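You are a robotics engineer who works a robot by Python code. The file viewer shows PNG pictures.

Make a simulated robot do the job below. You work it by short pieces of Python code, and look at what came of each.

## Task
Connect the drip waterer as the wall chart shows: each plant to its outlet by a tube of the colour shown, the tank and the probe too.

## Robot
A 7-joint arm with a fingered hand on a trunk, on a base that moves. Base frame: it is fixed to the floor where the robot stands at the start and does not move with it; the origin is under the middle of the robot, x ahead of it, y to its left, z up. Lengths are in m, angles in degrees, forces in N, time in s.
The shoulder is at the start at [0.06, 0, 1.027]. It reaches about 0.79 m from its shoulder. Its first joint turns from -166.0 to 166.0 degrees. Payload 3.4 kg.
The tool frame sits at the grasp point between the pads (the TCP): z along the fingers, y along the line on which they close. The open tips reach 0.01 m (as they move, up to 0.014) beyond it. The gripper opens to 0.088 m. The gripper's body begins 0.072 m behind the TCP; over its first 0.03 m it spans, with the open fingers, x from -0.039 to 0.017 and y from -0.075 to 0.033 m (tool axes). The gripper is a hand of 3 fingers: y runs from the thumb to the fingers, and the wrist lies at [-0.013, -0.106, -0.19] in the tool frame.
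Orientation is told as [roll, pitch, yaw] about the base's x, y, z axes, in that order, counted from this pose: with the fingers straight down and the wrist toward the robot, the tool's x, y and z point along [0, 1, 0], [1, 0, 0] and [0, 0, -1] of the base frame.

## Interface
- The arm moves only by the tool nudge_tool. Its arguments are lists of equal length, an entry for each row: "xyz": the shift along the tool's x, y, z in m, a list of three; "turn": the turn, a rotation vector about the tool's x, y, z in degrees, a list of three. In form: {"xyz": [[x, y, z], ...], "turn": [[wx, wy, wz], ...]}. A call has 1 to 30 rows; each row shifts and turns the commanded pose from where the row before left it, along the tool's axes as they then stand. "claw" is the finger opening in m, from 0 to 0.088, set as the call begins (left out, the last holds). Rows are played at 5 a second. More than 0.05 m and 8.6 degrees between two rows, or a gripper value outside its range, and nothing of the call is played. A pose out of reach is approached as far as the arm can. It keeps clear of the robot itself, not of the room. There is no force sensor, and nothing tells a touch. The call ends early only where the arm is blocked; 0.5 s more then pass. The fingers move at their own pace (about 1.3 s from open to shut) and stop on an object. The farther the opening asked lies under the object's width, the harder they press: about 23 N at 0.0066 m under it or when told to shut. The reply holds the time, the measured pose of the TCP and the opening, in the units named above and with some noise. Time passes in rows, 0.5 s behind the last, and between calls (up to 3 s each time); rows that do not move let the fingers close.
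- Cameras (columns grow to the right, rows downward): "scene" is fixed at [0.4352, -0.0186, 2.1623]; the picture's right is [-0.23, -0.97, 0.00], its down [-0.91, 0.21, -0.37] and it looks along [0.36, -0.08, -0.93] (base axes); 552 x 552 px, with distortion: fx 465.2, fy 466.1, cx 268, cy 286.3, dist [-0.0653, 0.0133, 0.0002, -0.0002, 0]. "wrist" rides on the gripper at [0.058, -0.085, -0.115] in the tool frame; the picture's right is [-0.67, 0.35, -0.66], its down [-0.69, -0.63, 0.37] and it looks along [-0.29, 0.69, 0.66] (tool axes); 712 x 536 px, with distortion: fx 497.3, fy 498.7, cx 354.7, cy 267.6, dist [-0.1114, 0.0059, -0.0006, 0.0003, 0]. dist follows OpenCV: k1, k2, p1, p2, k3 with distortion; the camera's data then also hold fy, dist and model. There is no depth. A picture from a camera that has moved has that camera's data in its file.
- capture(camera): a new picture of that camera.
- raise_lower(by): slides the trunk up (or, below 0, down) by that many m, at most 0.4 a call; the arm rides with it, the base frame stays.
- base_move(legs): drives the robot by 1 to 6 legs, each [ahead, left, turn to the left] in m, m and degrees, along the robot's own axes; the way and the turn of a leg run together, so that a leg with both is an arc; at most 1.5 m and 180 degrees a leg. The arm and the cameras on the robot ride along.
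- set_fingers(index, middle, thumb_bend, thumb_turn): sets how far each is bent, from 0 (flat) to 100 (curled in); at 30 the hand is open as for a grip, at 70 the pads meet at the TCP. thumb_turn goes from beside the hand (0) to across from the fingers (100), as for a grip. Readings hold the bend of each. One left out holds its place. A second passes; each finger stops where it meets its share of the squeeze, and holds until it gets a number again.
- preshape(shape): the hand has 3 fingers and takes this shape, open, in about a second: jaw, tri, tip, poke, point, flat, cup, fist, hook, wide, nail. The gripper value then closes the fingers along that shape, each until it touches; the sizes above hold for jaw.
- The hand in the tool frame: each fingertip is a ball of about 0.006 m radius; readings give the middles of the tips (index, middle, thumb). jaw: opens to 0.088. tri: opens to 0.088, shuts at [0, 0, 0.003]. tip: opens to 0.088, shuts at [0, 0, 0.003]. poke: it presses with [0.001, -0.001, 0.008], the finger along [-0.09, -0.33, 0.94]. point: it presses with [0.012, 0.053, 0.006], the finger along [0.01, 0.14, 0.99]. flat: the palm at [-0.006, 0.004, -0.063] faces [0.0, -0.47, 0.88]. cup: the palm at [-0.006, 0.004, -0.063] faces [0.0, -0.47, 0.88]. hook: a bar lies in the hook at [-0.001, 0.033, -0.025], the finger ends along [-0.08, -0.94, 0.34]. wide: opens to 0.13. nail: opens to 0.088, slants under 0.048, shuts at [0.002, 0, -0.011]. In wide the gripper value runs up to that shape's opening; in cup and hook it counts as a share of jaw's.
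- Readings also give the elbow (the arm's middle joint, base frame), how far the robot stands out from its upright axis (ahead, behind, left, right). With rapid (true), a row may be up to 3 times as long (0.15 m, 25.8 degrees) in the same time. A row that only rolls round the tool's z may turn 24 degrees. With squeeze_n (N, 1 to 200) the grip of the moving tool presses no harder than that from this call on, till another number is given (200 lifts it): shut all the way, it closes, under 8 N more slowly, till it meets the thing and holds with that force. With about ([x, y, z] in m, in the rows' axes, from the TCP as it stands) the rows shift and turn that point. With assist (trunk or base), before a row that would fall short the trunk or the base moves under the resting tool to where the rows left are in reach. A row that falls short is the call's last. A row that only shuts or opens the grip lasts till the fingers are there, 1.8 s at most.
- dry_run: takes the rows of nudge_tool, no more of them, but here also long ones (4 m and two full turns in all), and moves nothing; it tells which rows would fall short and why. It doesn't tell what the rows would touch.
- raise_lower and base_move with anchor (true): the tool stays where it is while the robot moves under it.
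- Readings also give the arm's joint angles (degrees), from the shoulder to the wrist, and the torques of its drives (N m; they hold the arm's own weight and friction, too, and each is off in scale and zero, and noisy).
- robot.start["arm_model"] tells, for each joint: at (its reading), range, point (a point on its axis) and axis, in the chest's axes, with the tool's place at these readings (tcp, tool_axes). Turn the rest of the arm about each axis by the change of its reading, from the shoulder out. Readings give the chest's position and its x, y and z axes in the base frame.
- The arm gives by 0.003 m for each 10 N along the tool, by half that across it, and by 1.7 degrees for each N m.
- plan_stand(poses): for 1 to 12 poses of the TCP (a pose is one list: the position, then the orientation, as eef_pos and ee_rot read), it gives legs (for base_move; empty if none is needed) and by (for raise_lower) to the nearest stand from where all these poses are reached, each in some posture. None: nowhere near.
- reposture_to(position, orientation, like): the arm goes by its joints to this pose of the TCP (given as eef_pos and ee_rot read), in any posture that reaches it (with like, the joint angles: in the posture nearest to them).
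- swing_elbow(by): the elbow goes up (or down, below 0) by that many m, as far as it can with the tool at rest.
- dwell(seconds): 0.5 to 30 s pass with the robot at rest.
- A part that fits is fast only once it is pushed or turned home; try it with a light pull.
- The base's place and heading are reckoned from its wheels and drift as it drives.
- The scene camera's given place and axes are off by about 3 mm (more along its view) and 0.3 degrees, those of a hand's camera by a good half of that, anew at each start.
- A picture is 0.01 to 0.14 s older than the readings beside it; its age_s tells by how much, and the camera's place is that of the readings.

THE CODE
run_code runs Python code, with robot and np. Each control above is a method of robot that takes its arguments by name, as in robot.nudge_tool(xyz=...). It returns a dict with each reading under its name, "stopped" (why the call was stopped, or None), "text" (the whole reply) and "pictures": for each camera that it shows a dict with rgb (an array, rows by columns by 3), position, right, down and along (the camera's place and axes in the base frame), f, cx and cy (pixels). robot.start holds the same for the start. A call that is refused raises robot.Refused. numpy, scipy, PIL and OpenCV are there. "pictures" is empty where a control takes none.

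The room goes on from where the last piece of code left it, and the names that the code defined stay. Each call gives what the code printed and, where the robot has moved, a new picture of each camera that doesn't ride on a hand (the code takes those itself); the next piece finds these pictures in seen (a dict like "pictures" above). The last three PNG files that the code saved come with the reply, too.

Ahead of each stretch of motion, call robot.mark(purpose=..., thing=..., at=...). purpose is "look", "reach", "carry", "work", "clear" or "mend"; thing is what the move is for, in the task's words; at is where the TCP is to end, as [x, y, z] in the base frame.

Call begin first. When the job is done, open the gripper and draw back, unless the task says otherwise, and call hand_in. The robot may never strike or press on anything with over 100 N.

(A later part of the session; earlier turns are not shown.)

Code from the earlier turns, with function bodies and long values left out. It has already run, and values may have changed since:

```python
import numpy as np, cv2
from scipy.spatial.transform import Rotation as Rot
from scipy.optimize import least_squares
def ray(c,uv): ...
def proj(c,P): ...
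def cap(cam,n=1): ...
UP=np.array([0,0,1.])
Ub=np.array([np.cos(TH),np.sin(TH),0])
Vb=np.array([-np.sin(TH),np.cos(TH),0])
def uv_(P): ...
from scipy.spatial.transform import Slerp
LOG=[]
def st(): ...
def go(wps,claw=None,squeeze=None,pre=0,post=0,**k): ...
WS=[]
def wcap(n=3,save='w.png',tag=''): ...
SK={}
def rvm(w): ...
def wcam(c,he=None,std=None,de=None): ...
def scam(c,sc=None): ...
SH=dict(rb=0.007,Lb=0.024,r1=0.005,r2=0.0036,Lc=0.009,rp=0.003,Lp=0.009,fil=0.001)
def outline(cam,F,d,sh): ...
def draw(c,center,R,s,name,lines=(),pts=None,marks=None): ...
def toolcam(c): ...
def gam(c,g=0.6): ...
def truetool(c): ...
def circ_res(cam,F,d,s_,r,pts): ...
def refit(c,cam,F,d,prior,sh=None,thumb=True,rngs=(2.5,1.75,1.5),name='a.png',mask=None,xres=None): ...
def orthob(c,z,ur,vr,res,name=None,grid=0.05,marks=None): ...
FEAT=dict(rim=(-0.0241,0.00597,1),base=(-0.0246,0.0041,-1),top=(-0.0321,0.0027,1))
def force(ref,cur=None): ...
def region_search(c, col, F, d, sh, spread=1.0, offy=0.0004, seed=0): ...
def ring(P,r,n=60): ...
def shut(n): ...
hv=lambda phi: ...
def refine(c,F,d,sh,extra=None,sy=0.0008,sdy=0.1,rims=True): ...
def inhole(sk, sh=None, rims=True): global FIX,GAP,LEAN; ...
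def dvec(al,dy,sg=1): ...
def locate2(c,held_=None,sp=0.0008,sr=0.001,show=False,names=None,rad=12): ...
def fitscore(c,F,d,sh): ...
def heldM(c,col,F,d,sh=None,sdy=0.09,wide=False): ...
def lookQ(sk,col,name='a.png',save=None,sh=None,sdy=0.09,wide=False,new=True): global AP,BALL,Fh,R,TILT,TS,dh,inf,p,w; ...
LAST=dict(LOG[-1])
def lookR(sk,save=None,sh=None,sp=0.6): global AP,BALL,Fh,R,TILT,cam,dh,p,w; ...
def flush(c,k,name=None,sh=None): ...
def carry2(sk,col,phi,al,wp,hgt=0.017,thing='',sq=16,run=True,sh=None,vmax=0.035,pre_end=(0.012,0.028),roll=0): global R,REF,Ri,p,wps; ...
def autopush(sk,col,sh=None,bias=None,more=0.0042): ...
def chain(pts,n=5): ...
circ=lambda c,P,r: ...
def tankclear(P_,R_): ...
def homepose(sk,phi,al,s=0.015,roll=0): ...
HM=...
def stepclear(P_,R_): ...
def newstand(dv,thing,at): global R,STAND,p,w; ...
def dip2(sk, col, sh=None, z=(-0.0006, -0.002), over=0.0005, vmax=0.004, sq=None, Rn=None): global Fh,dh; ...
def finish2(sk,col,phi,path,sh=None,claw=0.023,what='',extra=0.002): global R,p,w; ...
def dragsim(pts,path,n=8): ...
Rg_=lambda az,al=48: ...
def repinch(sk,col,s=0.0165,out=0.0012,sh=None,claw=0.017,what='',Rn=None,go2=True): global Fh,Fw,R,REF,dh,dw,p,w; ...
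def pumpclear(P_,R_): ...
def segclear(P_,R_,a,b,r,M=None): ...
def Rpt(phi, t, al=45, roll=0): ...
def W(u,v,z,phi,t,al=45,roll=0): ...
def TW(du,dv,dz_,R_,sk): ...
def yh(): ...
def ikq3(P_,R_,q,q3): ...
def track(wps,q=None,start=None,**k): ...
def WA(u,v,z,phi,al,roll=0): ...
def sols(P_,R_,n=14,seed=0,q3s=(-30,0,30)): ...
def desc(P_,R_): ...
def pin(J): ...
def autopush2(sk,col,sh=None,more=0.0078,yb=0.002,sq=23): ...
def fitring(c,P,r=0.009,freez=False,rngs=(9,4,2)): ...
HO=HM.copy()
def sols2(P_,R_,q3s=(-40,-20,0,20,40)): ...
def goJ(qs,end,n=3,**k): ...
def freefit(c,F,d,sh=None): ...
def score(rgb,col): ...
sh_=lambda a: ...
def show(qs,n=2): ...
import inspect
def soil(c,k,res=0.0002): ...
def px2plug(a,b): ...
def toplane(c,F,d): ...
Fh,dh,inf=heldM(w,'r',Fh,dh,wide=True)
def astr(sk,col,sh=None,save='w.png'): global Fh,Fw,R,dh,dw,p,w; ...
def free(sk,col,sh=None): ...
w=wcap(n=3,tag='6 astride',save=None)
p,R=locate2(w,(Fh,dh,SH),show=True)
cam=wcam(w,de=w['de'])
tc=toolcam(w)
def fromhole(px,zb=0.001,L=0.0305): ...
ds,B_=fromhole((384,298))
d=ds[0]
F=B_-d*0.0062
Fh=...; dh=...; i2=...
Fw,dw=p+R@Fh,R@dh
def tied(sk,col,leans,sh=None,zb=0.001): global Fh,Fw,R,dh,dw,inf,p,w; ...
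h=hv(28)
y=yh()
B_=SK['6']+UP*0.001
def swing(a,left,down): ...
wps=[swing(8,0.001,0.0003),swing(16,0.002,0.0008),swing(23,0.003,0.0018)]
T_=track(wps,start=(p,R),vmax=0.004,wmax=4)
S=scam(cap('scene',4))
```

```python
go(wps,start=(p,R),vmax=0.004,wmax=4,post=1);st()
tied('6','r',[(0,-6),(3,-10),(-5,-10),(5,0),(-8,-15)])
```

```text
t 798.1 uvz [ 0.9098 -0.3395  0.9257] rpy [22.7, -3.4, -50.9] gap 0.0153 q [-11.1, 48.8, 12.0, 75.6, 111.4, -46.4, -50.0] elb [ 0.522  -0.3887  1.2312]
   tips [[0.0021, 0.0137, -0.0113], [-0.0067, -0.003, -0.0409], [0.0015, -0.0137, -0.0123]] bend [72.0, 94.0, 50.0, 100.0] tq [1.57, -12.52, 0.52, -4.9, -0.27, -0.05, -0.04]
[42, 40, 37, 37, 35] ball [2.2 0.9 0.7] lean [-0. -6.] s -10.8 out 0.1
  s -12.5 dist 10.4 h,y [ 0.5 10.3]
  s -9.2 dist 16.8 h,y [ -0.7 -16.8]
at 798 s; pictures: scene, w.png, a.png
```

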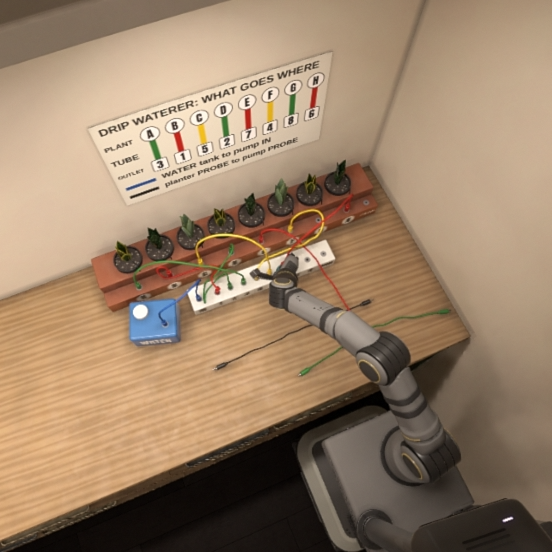

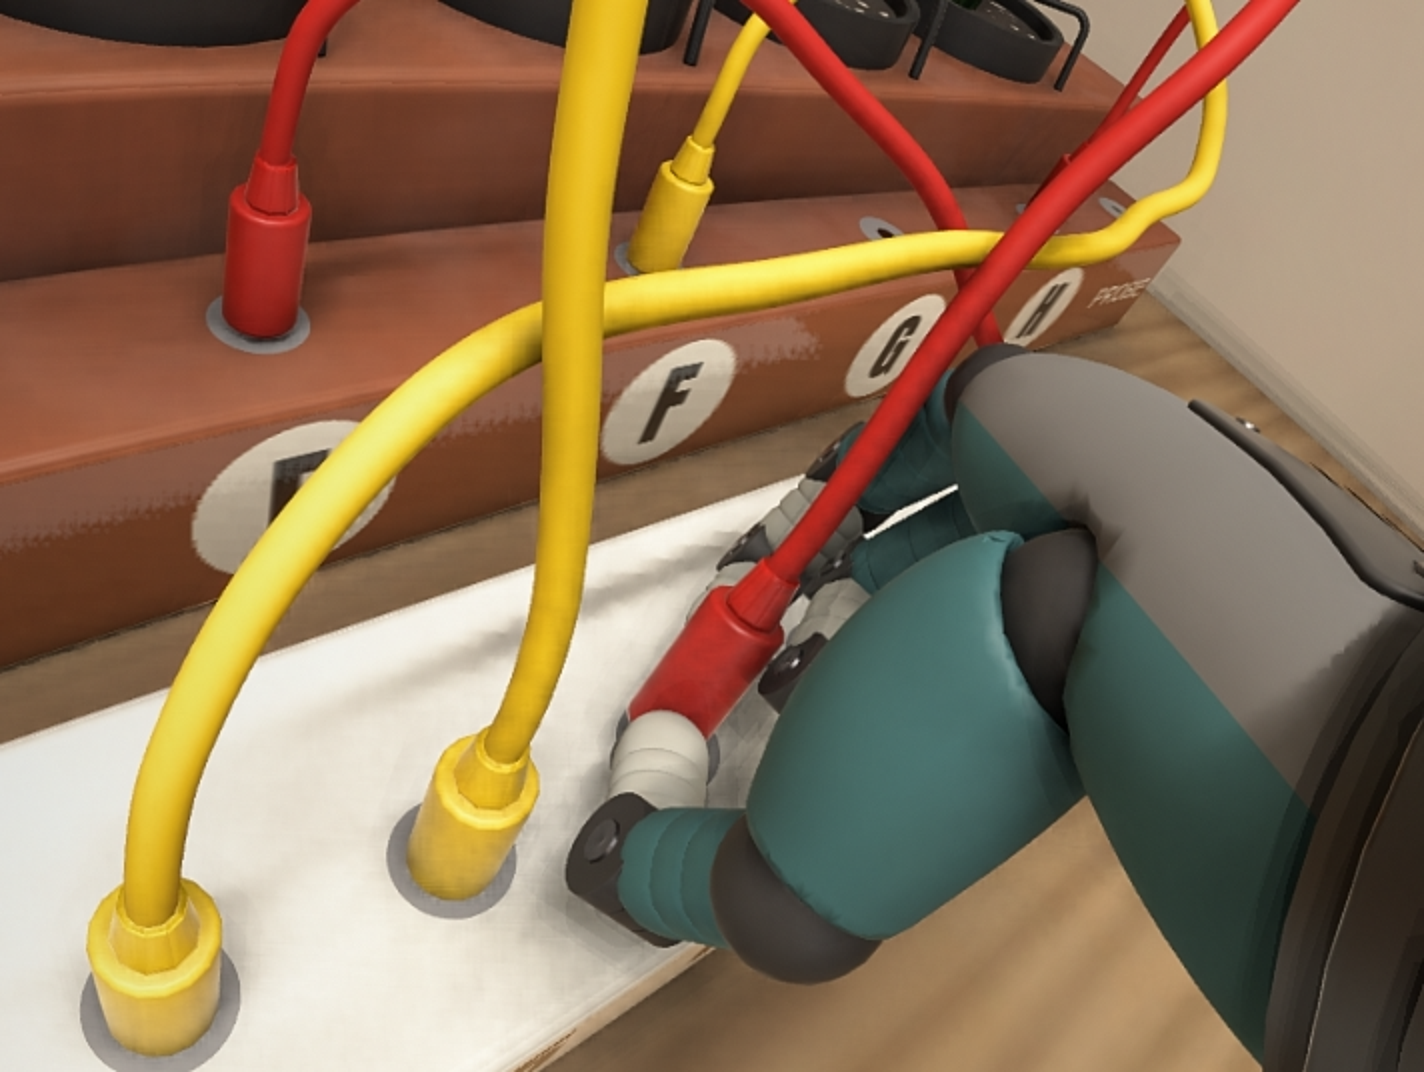

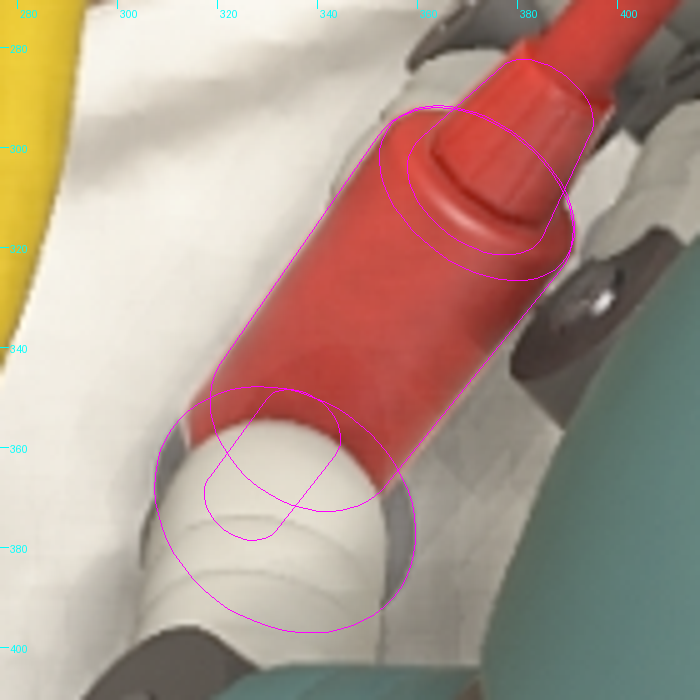

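```python
cam=wcam(w,de=w['de']);tc=toolcam(w);lb=0.0062
def report2():
    global Fw,dw
    Fw,dw=p+R@Fh,R@dh;mid=(w['tips'][0]+w['tips'][2])/2;inf['s']=(mid-Fh)@dh;inf['e']=(Fh+dh*inf['s']-mid)@np.array([dh[2],0,-dh[0]])
    print('ball',(uv_(Fw+dw*lb-SK['6'])*1e3).round(1),'lean',np.degrees(np.arcsin(-uv_(dw)[:2])).round(1),'s %.1f out %.1f'%(inf['s']*1e3,inf['e']*1e3),'score',fitscore(w,Fh,dh,SH))
    for t_ in w['tips'][[0,2]]:
        v_=t_-Fh;s_=v_@dh;n_=v_-dh*s_;print('  s %.1f dist %.1f'%(s_*1e3,np.linalg.norm(n_)*1e3),'h,y',np.round([(R@n_)@np.cross(UP,yh())*1e3,(R@n_)@yh()*1e3],1))
best=[]
for zb in (0.0005,-0.0015,0.002):
    ds,B_=fromhole((373.5,304),zb);d=ds[0];F=B_-d*lb;Fh,dh=R.T@(F-p),R.T@d
    pri=lambda F,d:(p+R@(F+d*lb)-B_)/np.array([0.0006,0.0006,0.003])
    Fh,dh,i1=refit(w,tc,Fh,dh,pri,rngs=(3,2,1.5),name=None);Fh,dh,i1=refine(w,Fh,dh,SH,pri,sy=0.02,sdy=1.0);report2();best.append((fitscore(w,Fh,dh,SH),Fh,dh))
best.sort(key=lambda a:-a[0]);_,Fh,dh=best[0]
draw(gam(w,0.7),(350,335),70,6,'a.png',list(outline(tc,Fh,dh,SH))+[proj(cam,ring(SK['6'],0.009)),proj(cam,ring(SK['6'],0.0032))])
flush(w,'E',name='b.png');flush(w,'F');flush(w,'5');flush(w,'4')
S=scam(cap('scene',4));orthob(S,0.886,(0.5,1.1),(-0.8,-0.2),0.0006,'o.png')
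```

```text
ball [2.2 0.9 0.8] lean [-0.1 -5.7] s -10.8 out 0.1 score 36.10105909512375
  s -12.4 dist 10.4 h,y [ 0.5 10.3]
  s -9.2 dist 16.9 h,y [ -0.6 -16.8]
ball [2.2 0.8 0.5] lean [ 0.1 -6.1] s -11.1 out 0.0 score 38.95743663044844
  s -12.8 dist 10.2 h,y [ 0.5 10.1]
  s -9.4 dist 17.1 h,y [ -0.6 -17. ]
ball [2.2 0.9 0.7] lean [-0.  -5.9] s -10.9 out 0.1 score 37.61421682670907
  s -12.5 dist 10.4 h,y [ 0.5 10.3]
  s -9.2 dist 16.9 h,y [ -0.7 -16.8]
E ring off [-0.1 -0.1] r 9.0 39 | gap 0.1 tilt [0.3 0.5] 64 0.27
F ring off [-0.  -0.1] r 9.0 17 | gap 0.1 tilt [0.4 0.5] 81 0.11
5 ring off [0. 0.] r 9.0 40 | gap -0.5 tilt [ 1.  -0.5] 94 0.15
4 ring off [0. 0.] r 9.0 29 | gap -0.7 tilt [0.7 0.7] 83 0.1
at 798 s; pictures: a.png, b.png, o.png
```

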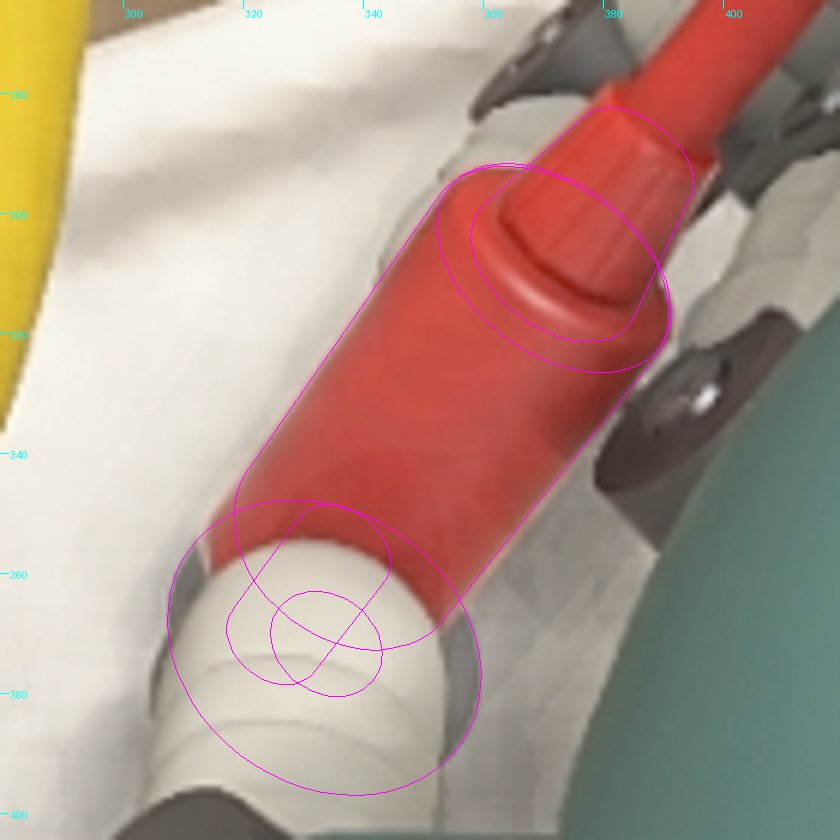

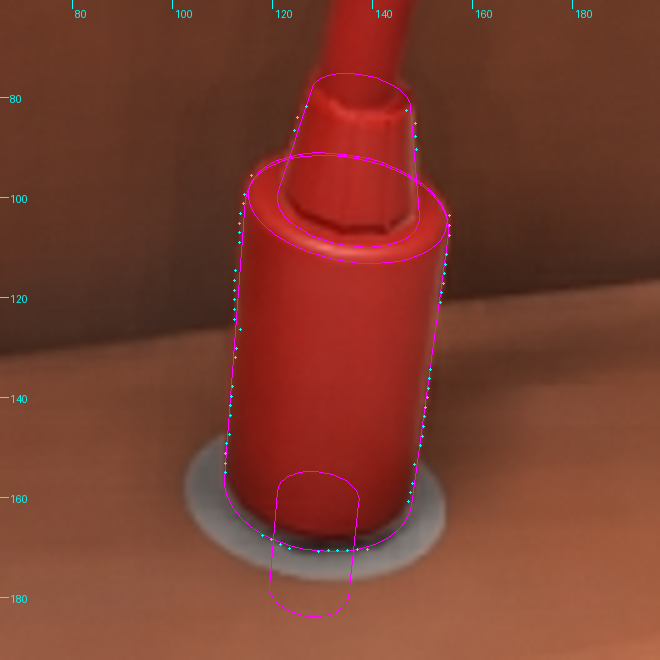

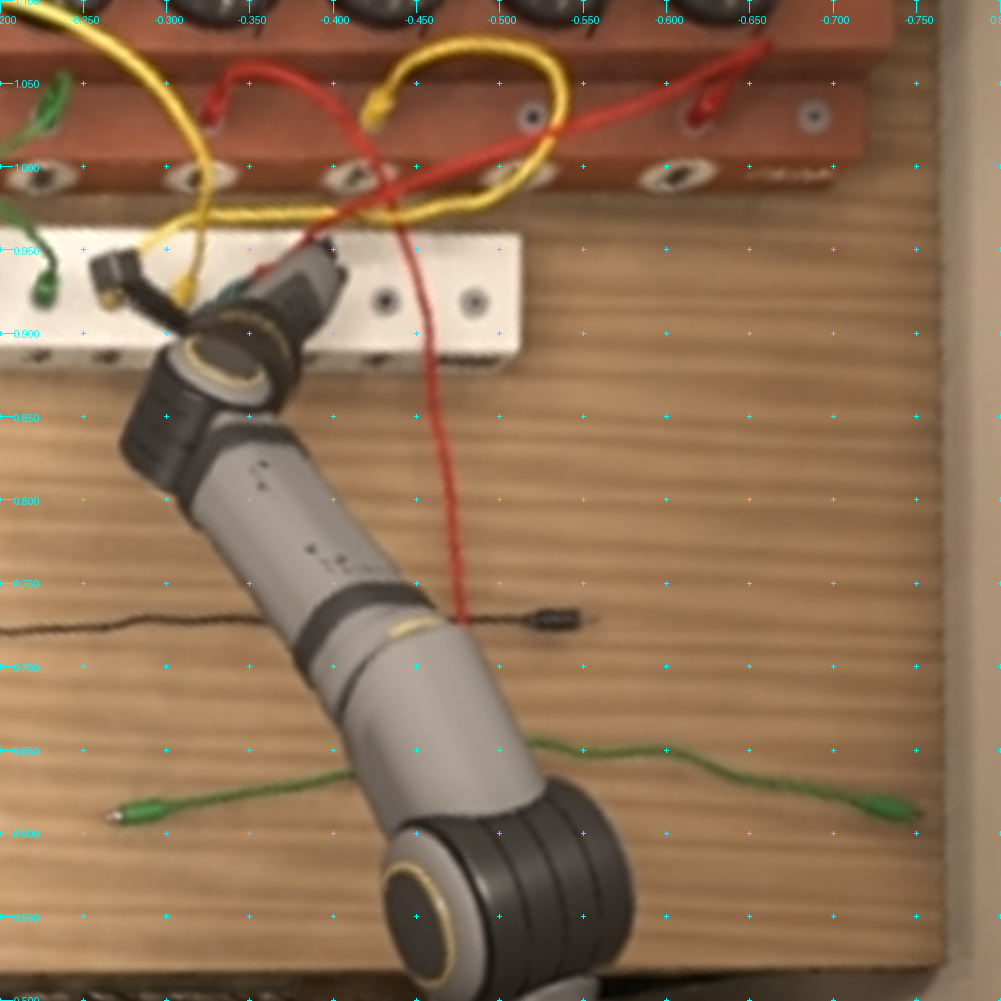

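```python
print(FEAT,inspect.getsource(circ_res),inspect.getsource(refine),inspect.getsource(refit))
def manual(sil,circs,B0=None,sb=0.001,sh=SH):
    o=tc['position'];rs=ray(tc,np.array(sil,float));rs/=np.linalg.norm(rs,axis=1)[:,None]
    def un_(x): d=dh+x[3]*e1+x[4]*e2;return Fh+x[:3],d/np.linalg.norm(d)
    e1=np.cross(dh,[0,1,0]);e1/=np.linalg.norm(e1);e2=np.cross(dh,e1)
    def fn(x):
        F,d=un_(x);n=np.cross(rs,d);n/=np.linalg.norm(n,axis=1)[:,None];out=[(np.abs(n@(F-o))-sh['rb'])/0.00015]
        for s_,r_,pts in circs: out.append(circ_res(tc,F,d,s_,r_,np.array(pts,float))/0.0003)
        if B0 is not None: out.append((p+R@(F+d*(sh['Lp']-sh['rp']))-B0)[:2]/sb)
        return np.concatenate(out)
    r=least_squares(fn,np.zeros(5),x_scale=[1e-3]*3+[0.05]*2);print(r.fun.round(1));return un_(r.x)
Fh,dh=manual([(316,350),(335,323),(352,298),(355,367),(372,346),(388,324)],[(-0.0243,0.0061,[(358,306),(369,315.5),(382,321)]),(-0.0243,0.0045,[(364,303),(370,310),(382,315)]),(0.0,0.0063,[(313.5,355),(315,360)])],SK['6']);report2()
draw(gam(w,0.7),(350,335),70,6,'a.png',list(outline(tc,Fh,dh,SH))+[proj(cam,ring(SK['6'],0.009)),proj(cam,ring(SK['6'],0.0032))])
```

```text
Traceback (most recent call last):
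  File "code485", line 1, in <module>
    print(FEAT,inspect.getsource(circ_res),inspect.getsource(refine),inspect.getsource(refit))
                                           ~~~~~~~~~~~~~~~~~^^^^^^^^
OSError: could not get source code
at 798 s; pictures: none, as the robot has not moved
```

```python
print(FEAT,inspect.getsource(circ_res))
def manual(sil,circs,B0=None,sb=0.001,sh=SH):
    o=tc['position'];rs=ray(tc,np.array(sil,float));rs/=np.linalg.norm(rs,axis=1)[:,None]
    def un_(x): d=dh+x[3]*e1+x[4]*e2;return Fh+x[:3],d/np.linalg.norm(d)
    e1=np.cross(dh,[0,1,0]);e1/=np.linalg.norm(e1);e2=np.cross(dh,e1)
    def fn(x):
        F,d=un_(x);n=np.cross(rs,d);n/=np.linalg.norm(n,axis=1)[:,None];out=[(np.abs(n@(F-o))-sh['rb'])/0.00015]
        for s_,r_,pts in circs: out.append(circ_res(tc,F,d,s_,r_,np.array(pts,float))/0.0003)
        if B0 is not None: out.append((p+R@(F+d*(sh['Lp']-sh['rp']))-B0)[:2]/sb)
        return np.concatenate(out)
    r=least_squares(fn,np.zeros(5),x_scale=[1e-3]*3+[0.05]*2);print(r.fun.round(1));return un_(r.x)
Fh,dh=manual([(316,350),(335,323),(352,298),(355,367),(372,346),(388,324)],[(-0.0243,0.0061,[(358,306),(369,315.5),(382,321)]),(-0.0243,0.0045,[(364,303),(370,310),(382,315)]),(0.0,0.0063,[(313.5,355),(315,360)])],SK['6']);report2()
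draw(gam(w,0.7),(350,335),70,6,'a.png',list(outline(tc,Fh,dh,SH))+[proj(cam,ring(SK['6'],0.009)),proj(cam,ring(SK['6'],0.0032))])
```

```text
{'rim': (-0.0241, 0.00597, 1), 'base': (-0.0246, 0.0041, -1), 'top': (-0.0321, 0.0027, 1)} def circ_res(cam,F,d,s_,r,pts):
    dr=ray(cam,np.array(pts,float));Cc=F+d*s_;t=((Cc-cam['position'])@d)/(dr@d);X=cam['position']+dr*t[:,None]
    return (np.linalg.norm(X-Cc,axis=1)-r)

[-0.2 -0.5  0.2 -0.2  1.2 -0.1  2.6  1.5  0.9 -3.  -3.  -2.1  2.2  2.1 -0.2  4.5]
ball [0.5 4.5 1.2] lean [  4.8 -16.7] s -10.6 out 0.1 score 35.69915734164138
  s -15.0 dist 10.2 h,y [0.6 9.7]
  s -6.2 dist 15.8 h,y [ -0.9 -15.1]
at 798 s; pictures: a.png
```

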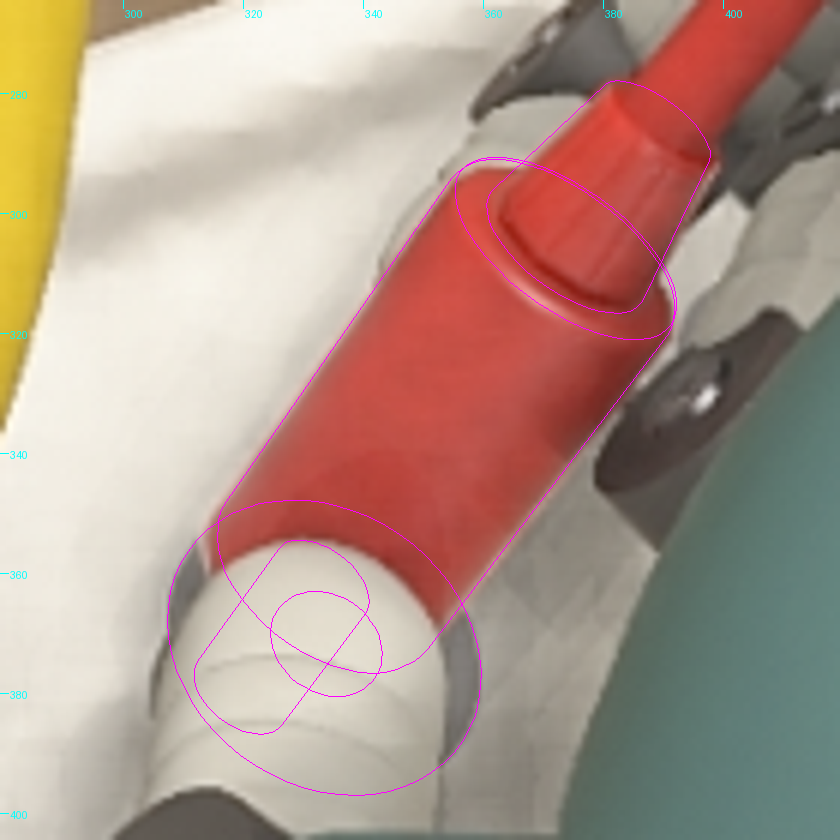

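```python
Fh,dh=manual([(316,350),(335,323),(352,298),(355,367),(372,346),(388,324)],[(-0.0241,0.00597,[(358,306),(369,315.5),(382,321)]),(-0.0246,0.0041,[(364,303),(370,310),(382,315)]),(0.0,0.0063,[(313.5,355),(315,360)])]);report2()
Fh,dh,i1=refit(w,tc,Fh,dh,lambda F,d:np.zeros(0),rngs=(2,1.5),name=None);report2();print(i1['sd'],i1['n'],i1['med'])
Fh,dh,i1=refine(w,Fh,dh,SH,None,sy=0.02,sdy=1.0);report2()
draw(gam(w,0.7),(350,335),70,6,'a.png',list(outline(tc,Fh,dh,SH))+[proj(cam,ring(SK['6'],0.009)),proj(cam,ring(SK['6'],0.0032))])
```

```text
[-0.3 -0.7 -0.1 -0.8  0.7 -0.4  1.4  0.2 -0.1 -1.1 -0.5 -0.4  0.8 -0. ]
ball [0.  5.6 1.7] lean [  5.5 -18. ] s -10.4 out 0.2 score 28.388053794521724
  s -15.1 dist 11.0 h,y [ 0.5 10.4]
  s -5.7 dist 14.8 h,y [ -1.1 -14. ]
ball [ 0.8  4.7 -0.1] lean [  5.3 -20.2] s -11.6 out -0.1 score 56.806819500929784
  s -16.7 dist 8.6 h,y [0.9 8. ]
  s -6.5 dist 16.9 h,y [ -0.9 -15.9]
[0.16 0.27 0.3  1.32 1.33] 75 0.18
ball [0.1 6.3 1.8] lean [  5.3 -20.1] s -10.4 out 0.2 score 62.67712234305392
  s -15.5 dist 10.9 h,y [ 0.6 10.2]
  s -5.3 dist 14.5 h,y [ -1.2 -13.6]
at 798 s; pictures: a.png
```

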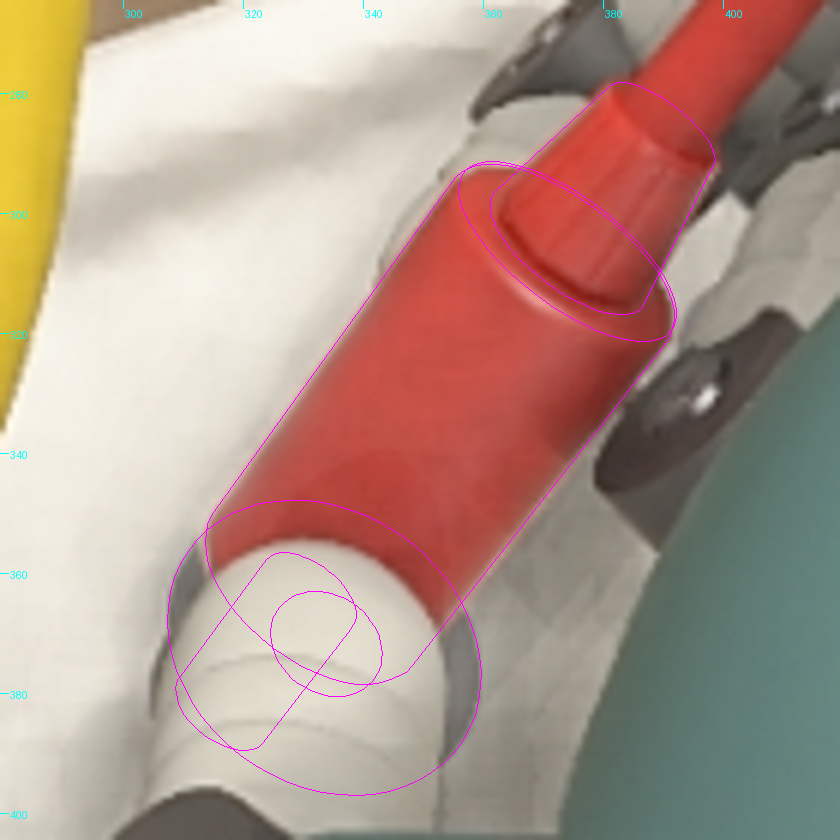

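```python
shut(12);st()
G=Fh+dh*inf['s'];G[1]=-0.002;dh=dvec(67,-0.2,-1);Fh=G-dh*inf['s'];free('6','r');REF2=dict(LAST)
```

```text
t 799.0 uvz [ 0.9098 -0.3394  0.9257] rpy [22.7, -3.3, -50.9] gap 0.0099 q [-11.1, 48.8, 12.0, 75.6, 111.4, -46.4, -50.0] elb [ 0.522  -0.3887  1.2312]
   tips [[0.0021, 0.0102, -0.011], [-0.0072, -0.0033, -0.0433], [0.0027, -0.01, -0.0118]] bend [74.0, 95.0, 50.0, 100.0] tq [1.23, -13.09, 0.16, -4.55, -0.37, 0.04, -0.01]
held al 74.9 dy -0.312 s -6.1 out -0.2 n 54 med 0.15 scores [36, 36, 22, 10, 2, 1] x idx 2.1 thumb 2.7
   sd [0.1 0.1 0.2] tip-sock [1.1 5.9 3.1] ball [1.2 5.1 5.8] tilt [-1.  16.6] axis at pinch [ 1.4  1.6 17.6] t 799.0
   in hole: gap 15.4 lean [ 0.5 -1.5] fix [-0.2  0.6] {'n': 22, 'med': 0.42, 'dl': np.float64(-0.04)}
  s -8.8 dist 9.1 h,y [0.4 8.8]
  s -3.4 dist 10.4 h,y [ -0.1 -10.1]
at 799 s; pictures: scene, w.png, a.png
```

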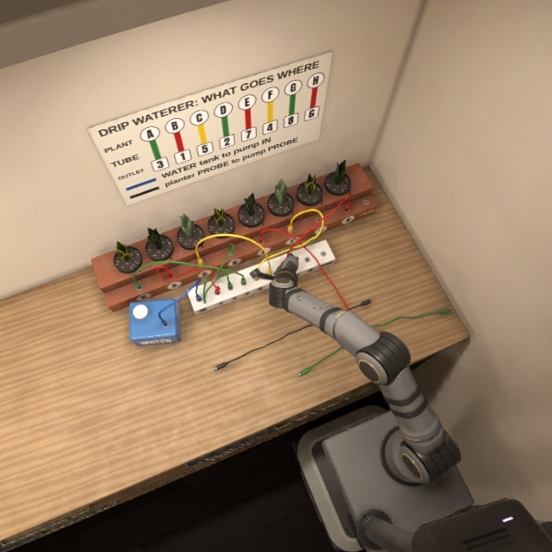

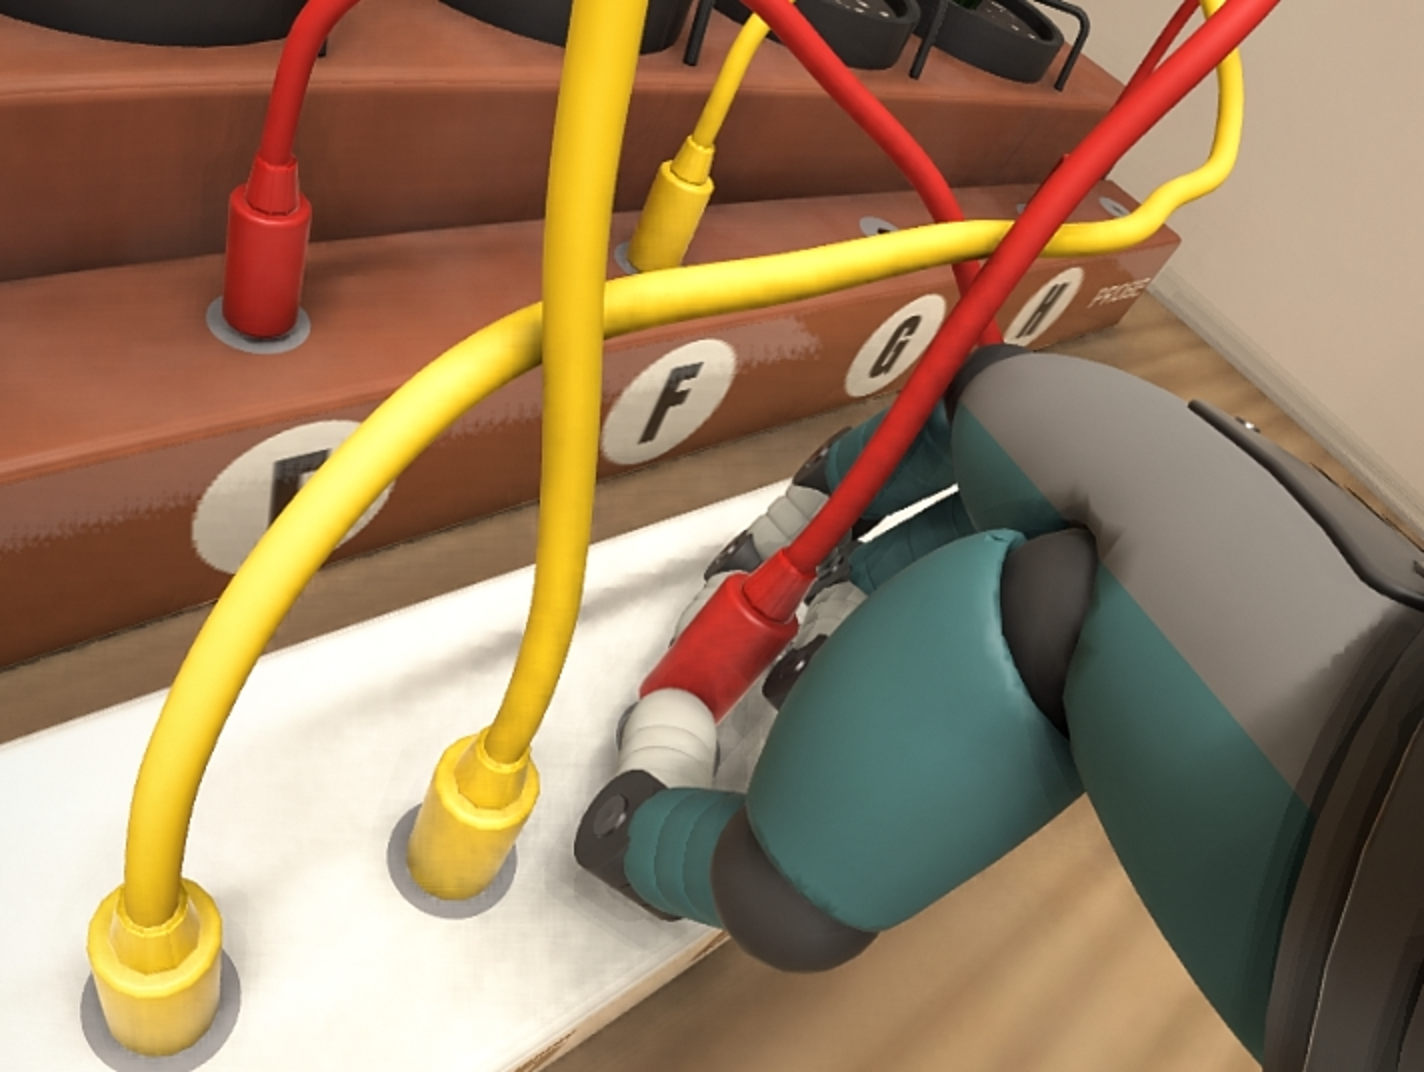

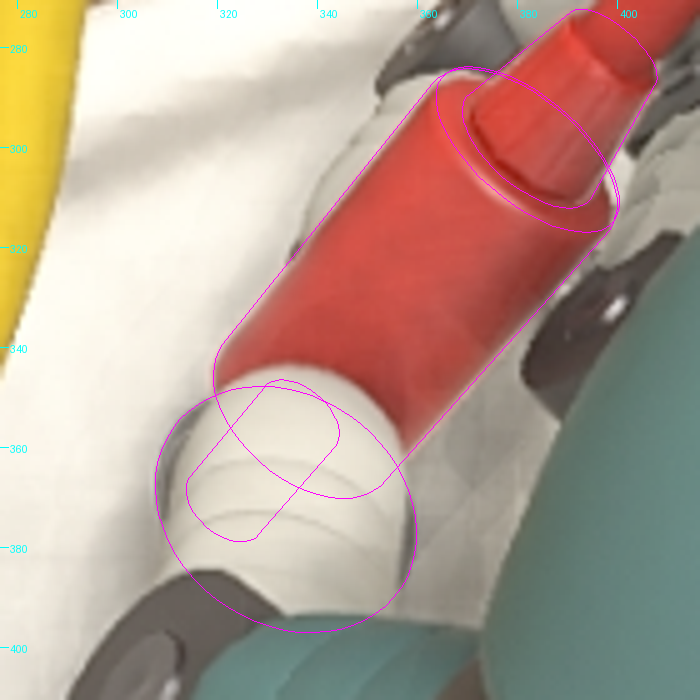

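```python
robot.mark(purpose='work',thing='red tube into outlet 6',at=list(map(float,p-Vb*0.002-UP*0.008)))
go([(p-Ub*BALL[0]-Vb*BALL[1]-UP*0.0012,R)],start=(p,R),vmax=0.004,post=0);st();free('6','r');REF=dict(LAST)
```

```text
t 800.1 uvz [ 0.9092 -0.3451  0.9252] rpy [22.7, -3.5, -50.9] gap 0.0073 q [-10.7, 48.3, 11.7, 76.6, 111.0, -45.7, -49.6] elb [ 0.5255 -0.3924  1.2334]
   tips [[0.0037, 0.0101, -0.0099], [-0.0068, -0.0028, -0.0494], [0.0026, -0.0101, -0.012]] bend [74.0, 100.0, 50.0, 100.0] tq [1.44, -13.14, -0.03, -4.54, -0.45, 0.07, 0.03]
held al 76.6 dy -0.346 s -6.1 out -0.8 n 53 med 0.13 scores [37, 35, 35, 33, 32, 29] x idx 3.7 thumb 2.6
   sd [0.1 0.1 0.2] tip-sock [0.2 1.3 1.7] ball [0.2 0.4 4.4] tilt [-0.7 19.2] axis at pinch [ 0.4 -3.6 16. ] t 800.1
   in hole: gap 9.2 lean [  0.4 -17.5] fix [-0.1  5.6] {'n': 67, 'med': 0.13, 'dl': np.float64(-0.12)}
  s -8.8 dist 9.2 h,y [2.1 8.7]
  s -3.5 dist 10.5 h,y [ -0.6 -10. ]
at 800 s; pictures: scene, w.png, a.png
```

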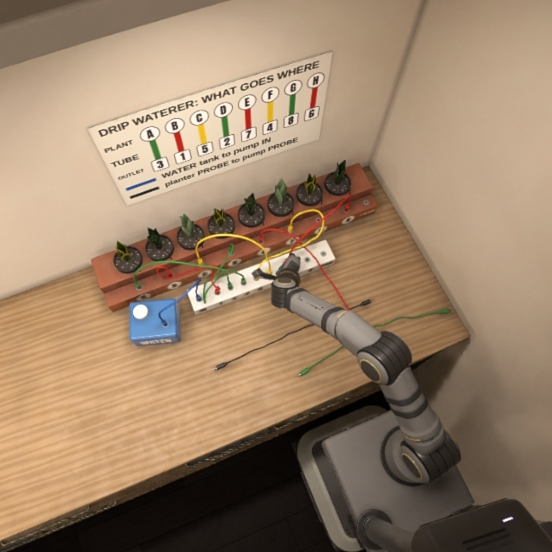

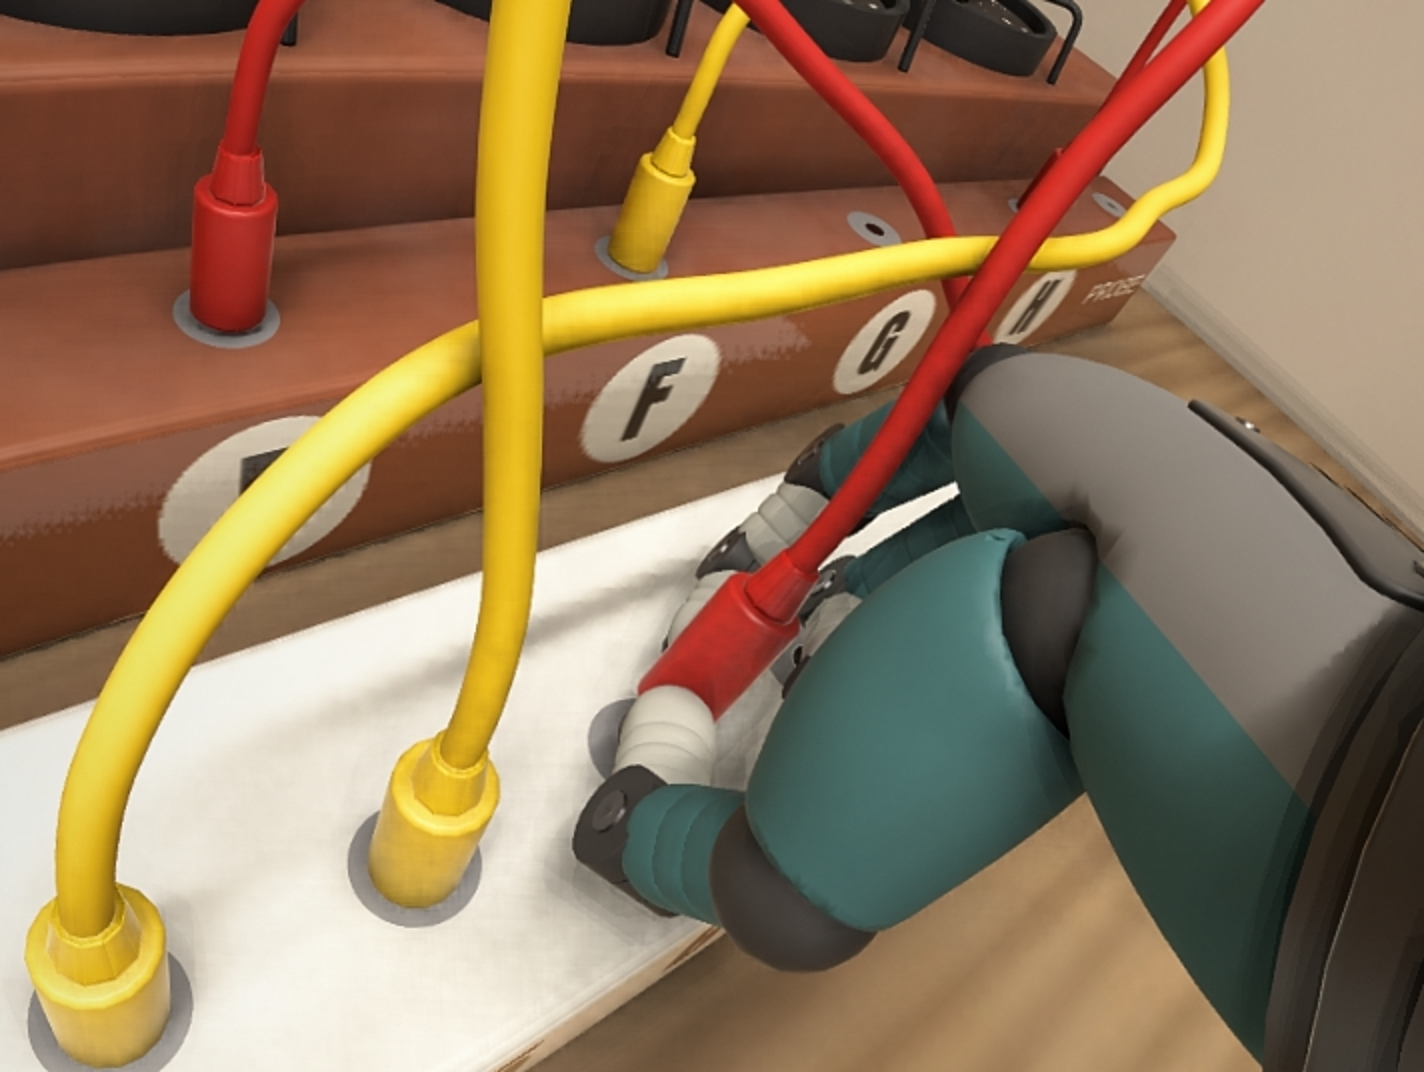

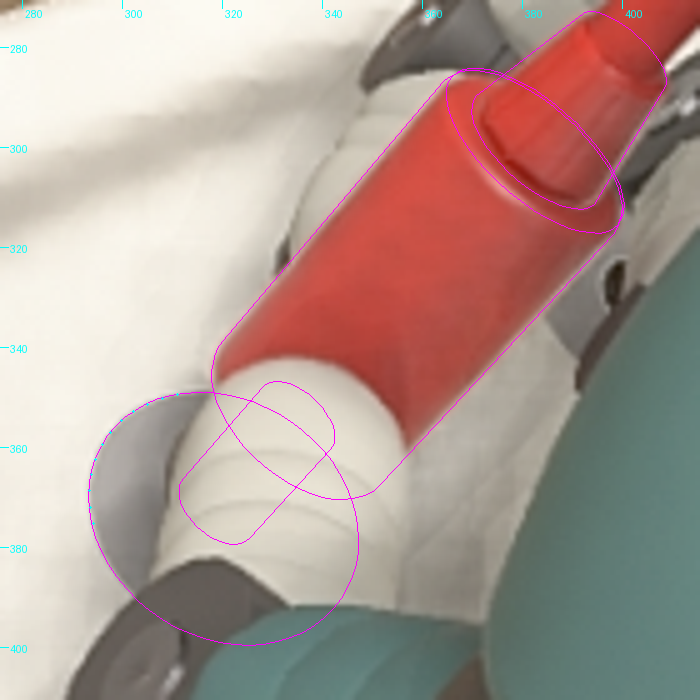

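```python
G=Fh+dh*inf['s'];Rn=rvm(-hv(29)*np.radians(3))@R;sl=Slerp([0,1],Rot.from_matrix([R,Rn]))
def GW(du,dv,z,t): Rt=sl(t).as_matrix();return (SK['6']+(Ub*du+Vb*dv+UP*z)*1e-3-Rt@G,Rt)
wps=[GW(0.2,-4.1,13.8,0),GW(0.2,-4.1,11.3,0),GW(0.1,-2.0,11.1,0.5),GW(0,0.4,10.2,1)]
print([pumpclear(*a)[0] for a in wps])
go(wps,start=(p,R),vmax=0.003,post=0);print('force',force(REF));st()
dh=(dh+Rn.T@-UP);dh/=np.linalg.norm(dh);Fh=G-dh*inf['s'];lookQ('6','r',save='w.png',sdy=0.15);inhole('6')
```

```text
[np.float64(0.007), np.float64(0.0045), np.float64(0.0039), np.float64(0.0026)]
force [-1.3  1.1 -2.6]
t 802.1 uvz [ 0.9081 -0.343   0.9198] rpy [22.6, -6.3, -50.9] gap 0.0072 q [-13.1, 49.4, 10.0, 76.6, 108.0, -46.8, -46.5] elb [ 0.5234 -0.3851  1.2297]
   tips [[0.0037, 0.0101, -0.0099], [-0.0068, -0.0028, -0.0494], [0.0027, -0.0077, -0.0137]] bend [74.0, 100.0, 50.0, 100.0] tq [-0.01, -10.77, 0.62, -3.56, -0.1, 0.16, -0.06]
held al 73.5 dy -0.266 s -4.9 out -1.7 n 47 med 0.22 scores [30, 27, 26, 23, 23, -6] x idx 3.7 thumb 2.7
   sd [0.1 0.1 0.2] tip-sock [-0.1  0.8 -1.1] ball [-0.1  0.2  1.7] tilt [ 0.6 10.9] axis at pinch [-0.2 -1.9 12.6] t 802.1
   in hole: gap 7.4 lean [ -0.6 -10. ] fix [0.2 2.7] {'n': 54, 'med': 0.17, 'dl': np.float64(-0.22)}
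at 802 s; pictures: scene, w.png, a.png
```

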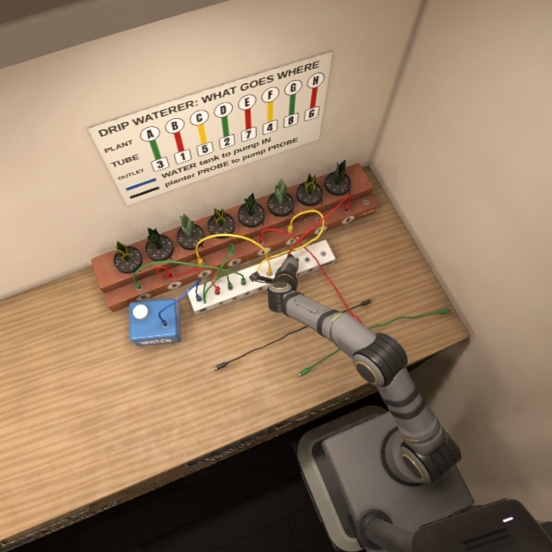

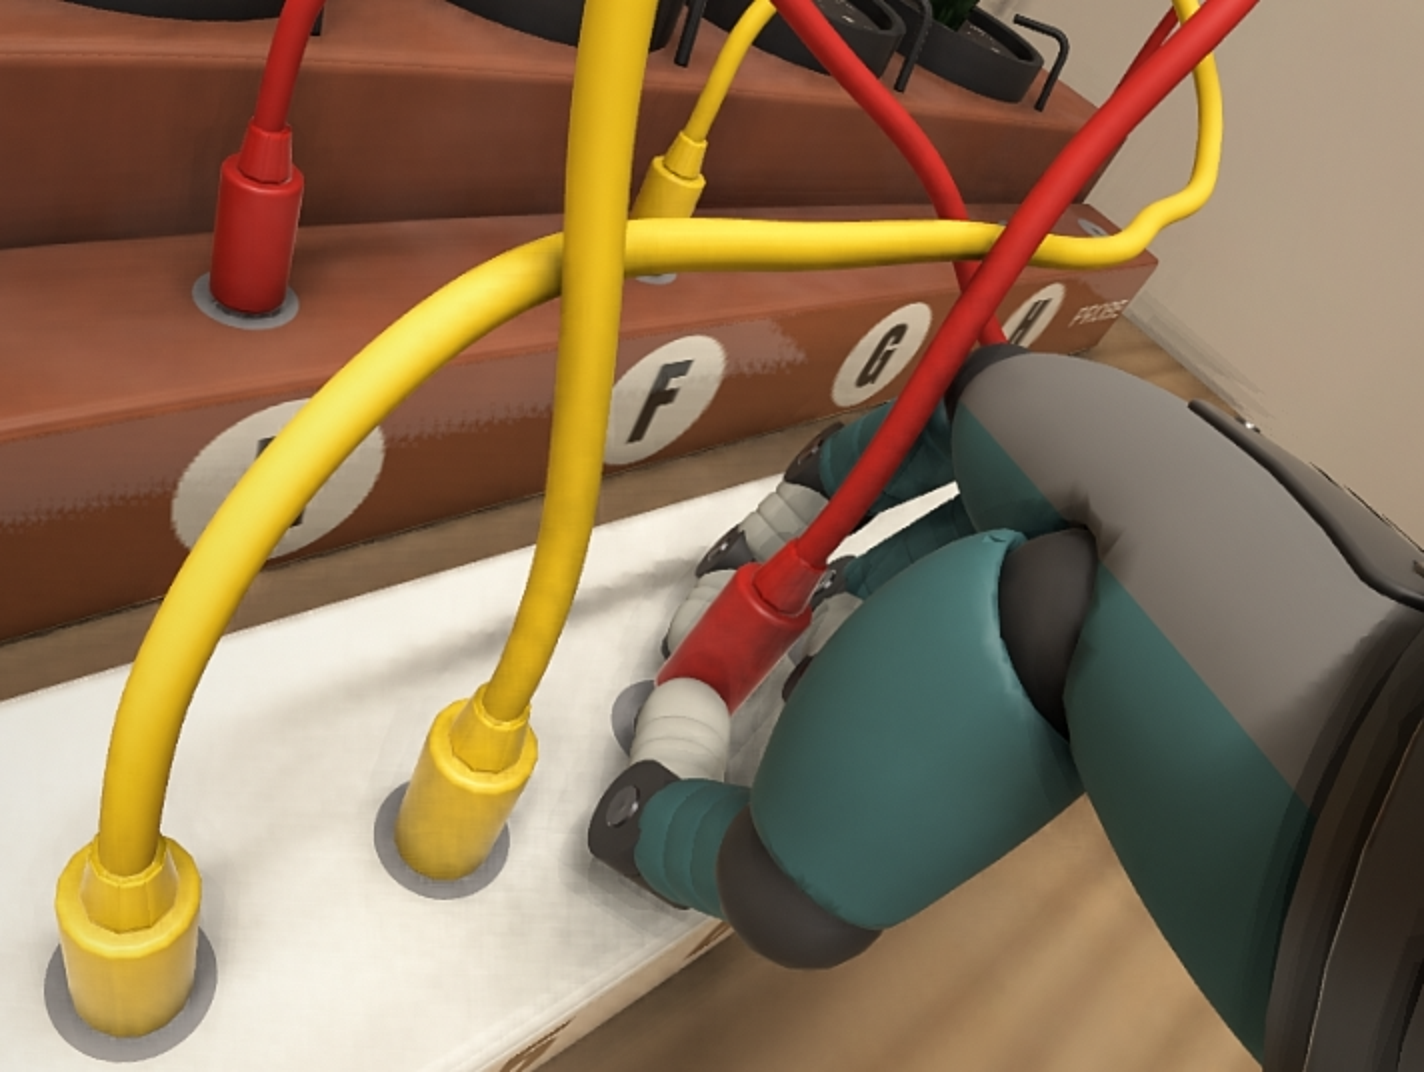

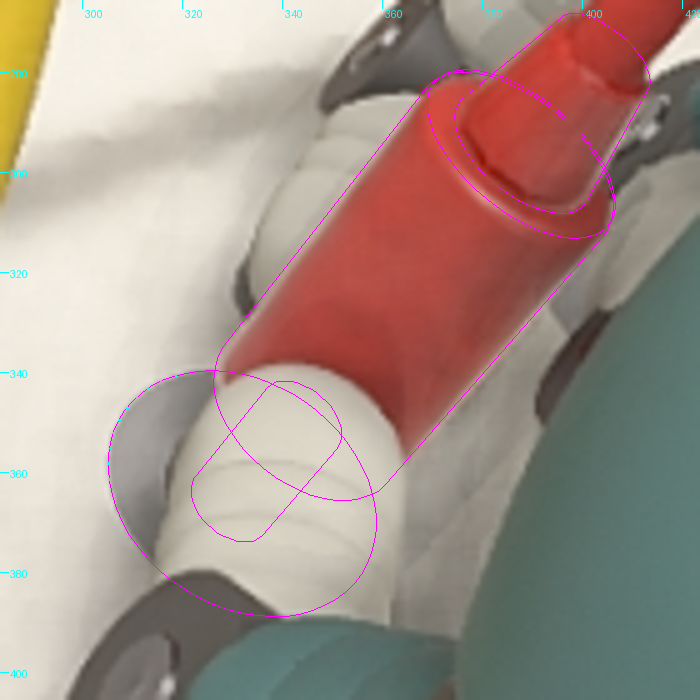

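```python
import io,contextlib
def replay(idx,sk,col):
    F=None
    for i in idx:
        c=WS[i];mid=(c['tips'][0]+c['tips'][2])/2
        if F is None: d=dvec(50,-0.05,-1);F=mid+d*0.017
        with contextlib.redirect_stdout(io.StringIO()):
            F,d,i2=heldM(c,col,F,d,wide=True)
        p_,R_=truetool(c)
        print(i,c['tag'],'al %.0f dy %.2f s %.1f out %.1f'%(np.degrees(np.arctan2(d[2],-d[0])),d[1],i2['s']*1e3,i2['e']*1e3),'ball',(uv_(p_+R_@(F+d*0.0062)-SK[sk])*1e3).round(1),'lean',(-np.degrees(np.arcsin(uv_(R_@d)[:2]))).round(1),'tcp z %.1f'%((p_-SK[sk])[2]*1e3))
replay([226,227,228,230,231,232],'3','g');replay(range(237,242),'4','y');replay([265,266,267,269,270,271,272],'5','y');replay(range(299,306),'IN','b')
print(len(LOG),LOG[-1].keys() if isinstance(LOG[-1],dict) else type(LOG[-1]))
```

```text
226 3 Q al 11 dy 0.11 s -17.9 out 1.4 ball [-9.1 -8.8 12.7] lean [19.6 20.5] tcp z 25.6
227 3 Q al 12 dy 0.13 s -18.4 out 1.5 ball [ 0.8 -0.5  5.3] lean [ 7.6 14. ] tcp z 22.0
228 3 Q al 28 dy 0.06 s -18.8 out 0.4 ball [0.5 0.2 0.7] lean [-3.2  1.9] tcp z 16.1
230 3 Q al 28 dy -0.06 s -16.5 out 0.1 ball [ 0.4  0.4 -2.3] lean [-0.  -3.9] tcp z 13.0
231 3 Q al 25 dy -0.02 s -17.7 out 1.0 ball [-0.1  0.6 -6.1] lean [0.3 0.3] tcp z 8.8
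232 3 Q al 24 dy 0.03 s -16.6 out -0.1 ball [-1.  -0.1 -5.4] lean [0.3 3.6] tcp z 10.7
237 4 Q al 43 dy -0.08 s -15.7 out 1.7 ball [ 0.9  4.2 11.9] lean [-4.7 -8.8] tcp z 25.6
238 4 Q al 46 dy -0.06 s -15.3 out 1.1 ball [0.5 0.  0.6] lean [-3.3 -0.3] tcp z 12.3
239 4 Q al 45 dy -0.09 s -14.7 out -0.1 ball [-0.1 -0.1 -5.6] lean [-1.4 -1.3] tcp z 5.4
240 4 Q al 44 dy -0.08 s -14.3 out -0.2 ball [ 0.  -0.3 -6.6] lean [-1.7 -0.4] tcp z 4.0
241 4 Q al 45 dy -0.07 s -15.0 out -0.5 ball [ 0.   1.  -6.3] lean [-1.8 -0.1] tcp z 5.5
265 5 Q al 28 dy 0.01 s -18.2 out 3.8 ball [-4.2 -3.6  9.7] lean [10.8  8.4] tcp z 24.9
266 5 Q al 31 dy 0.00 s -18.2 out 4.3 ball [ 0.1 -0.1 -0.3] lean [1.2 1.2] tcp z 16.1
267 5 Q al 27 dy 0.02 s -15.1 out 6.7 ball [-0.5  0.3 -2.9] lean [2.8 3.7] tcp z 10.6
269 5 Q al 31 dy 0.01 s -14.7 out -0.6 ball [-0.6 -0.3 -2.6] lean [0.6 1.2] tcp z 10.4
270 5 Q al 33 dy -0.08 s -13.1 out -0.7 ball [-0.2  0.5 -3. ] lean [ 1.7 -3.8] tcp z 7.1
271 5 Q al 31 dy -0.05 s -13.0 out -0.9 ball [-0.5 -0.1 -6.7] lean [ 1.8 -1.6] tcp z 3.3
272 5 Q al 32 dy -0.01 s -13.5 out -1.6 ball [-0.4 -0.1 -6.5] lean [ 0.1 -0.6] tcp z 4.8
299 IN Q al 59 dy -0.08 s -16.3 out 0.8 ball [-37.    6.2  16.4] lean [-14.6  -3. ] tcp z 28.4
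300 IN Q al 59 dy -0.10 s -16.5 out 0.6 ball [-1.2  0.3  6.2] lean [ 0.3 -2.8] tcp z 18.1
301 IN Q al 56 dy -0.10 s -16.4 out 0.6 ball [-0.7  0.6  0.7] lean [ 2.5 -1.3] tcp z 12.5
302 IN Q al 59 dy -0.09 s -13.9 out 0.7 ball [-0.6  1.1 -5.5] lean [-0.1 -0.5] tcp z 3.3
303 IN Q al 59 dy -0.09 s -14.0 out 0.8 ball [-0.4  0.7 -7.4] lean [-0.3 -0.2] tcp z 1.5
304 IN Q al 59 dy -0.09 s -13.4 out -0.0 ball [-0.4  1.7 -6.3] lean [-0.6 -0.1] tcp z 1.5
305 IN Q al 59 dy -0.09 s -14.8 out 0.8 ball [-0.3  0.3 -7.9] lean [-0.1 -0.4] tcp z 2.2
379 dict_keys(['stopped', 'clock', 'eef_pos', 'ee_rot', 'finger_gap', 'shape', 'bend', 'fingertips', 'joint angles', 'joint torques', 'elbow', "joints allow a turn about the tool's z of", 'trunk travel left (down, up)', 'robot x, y, heading', 'stands out', 'chest position', 'chest axes'])
at 802 s; pictures: none, as the robot has not moved
```

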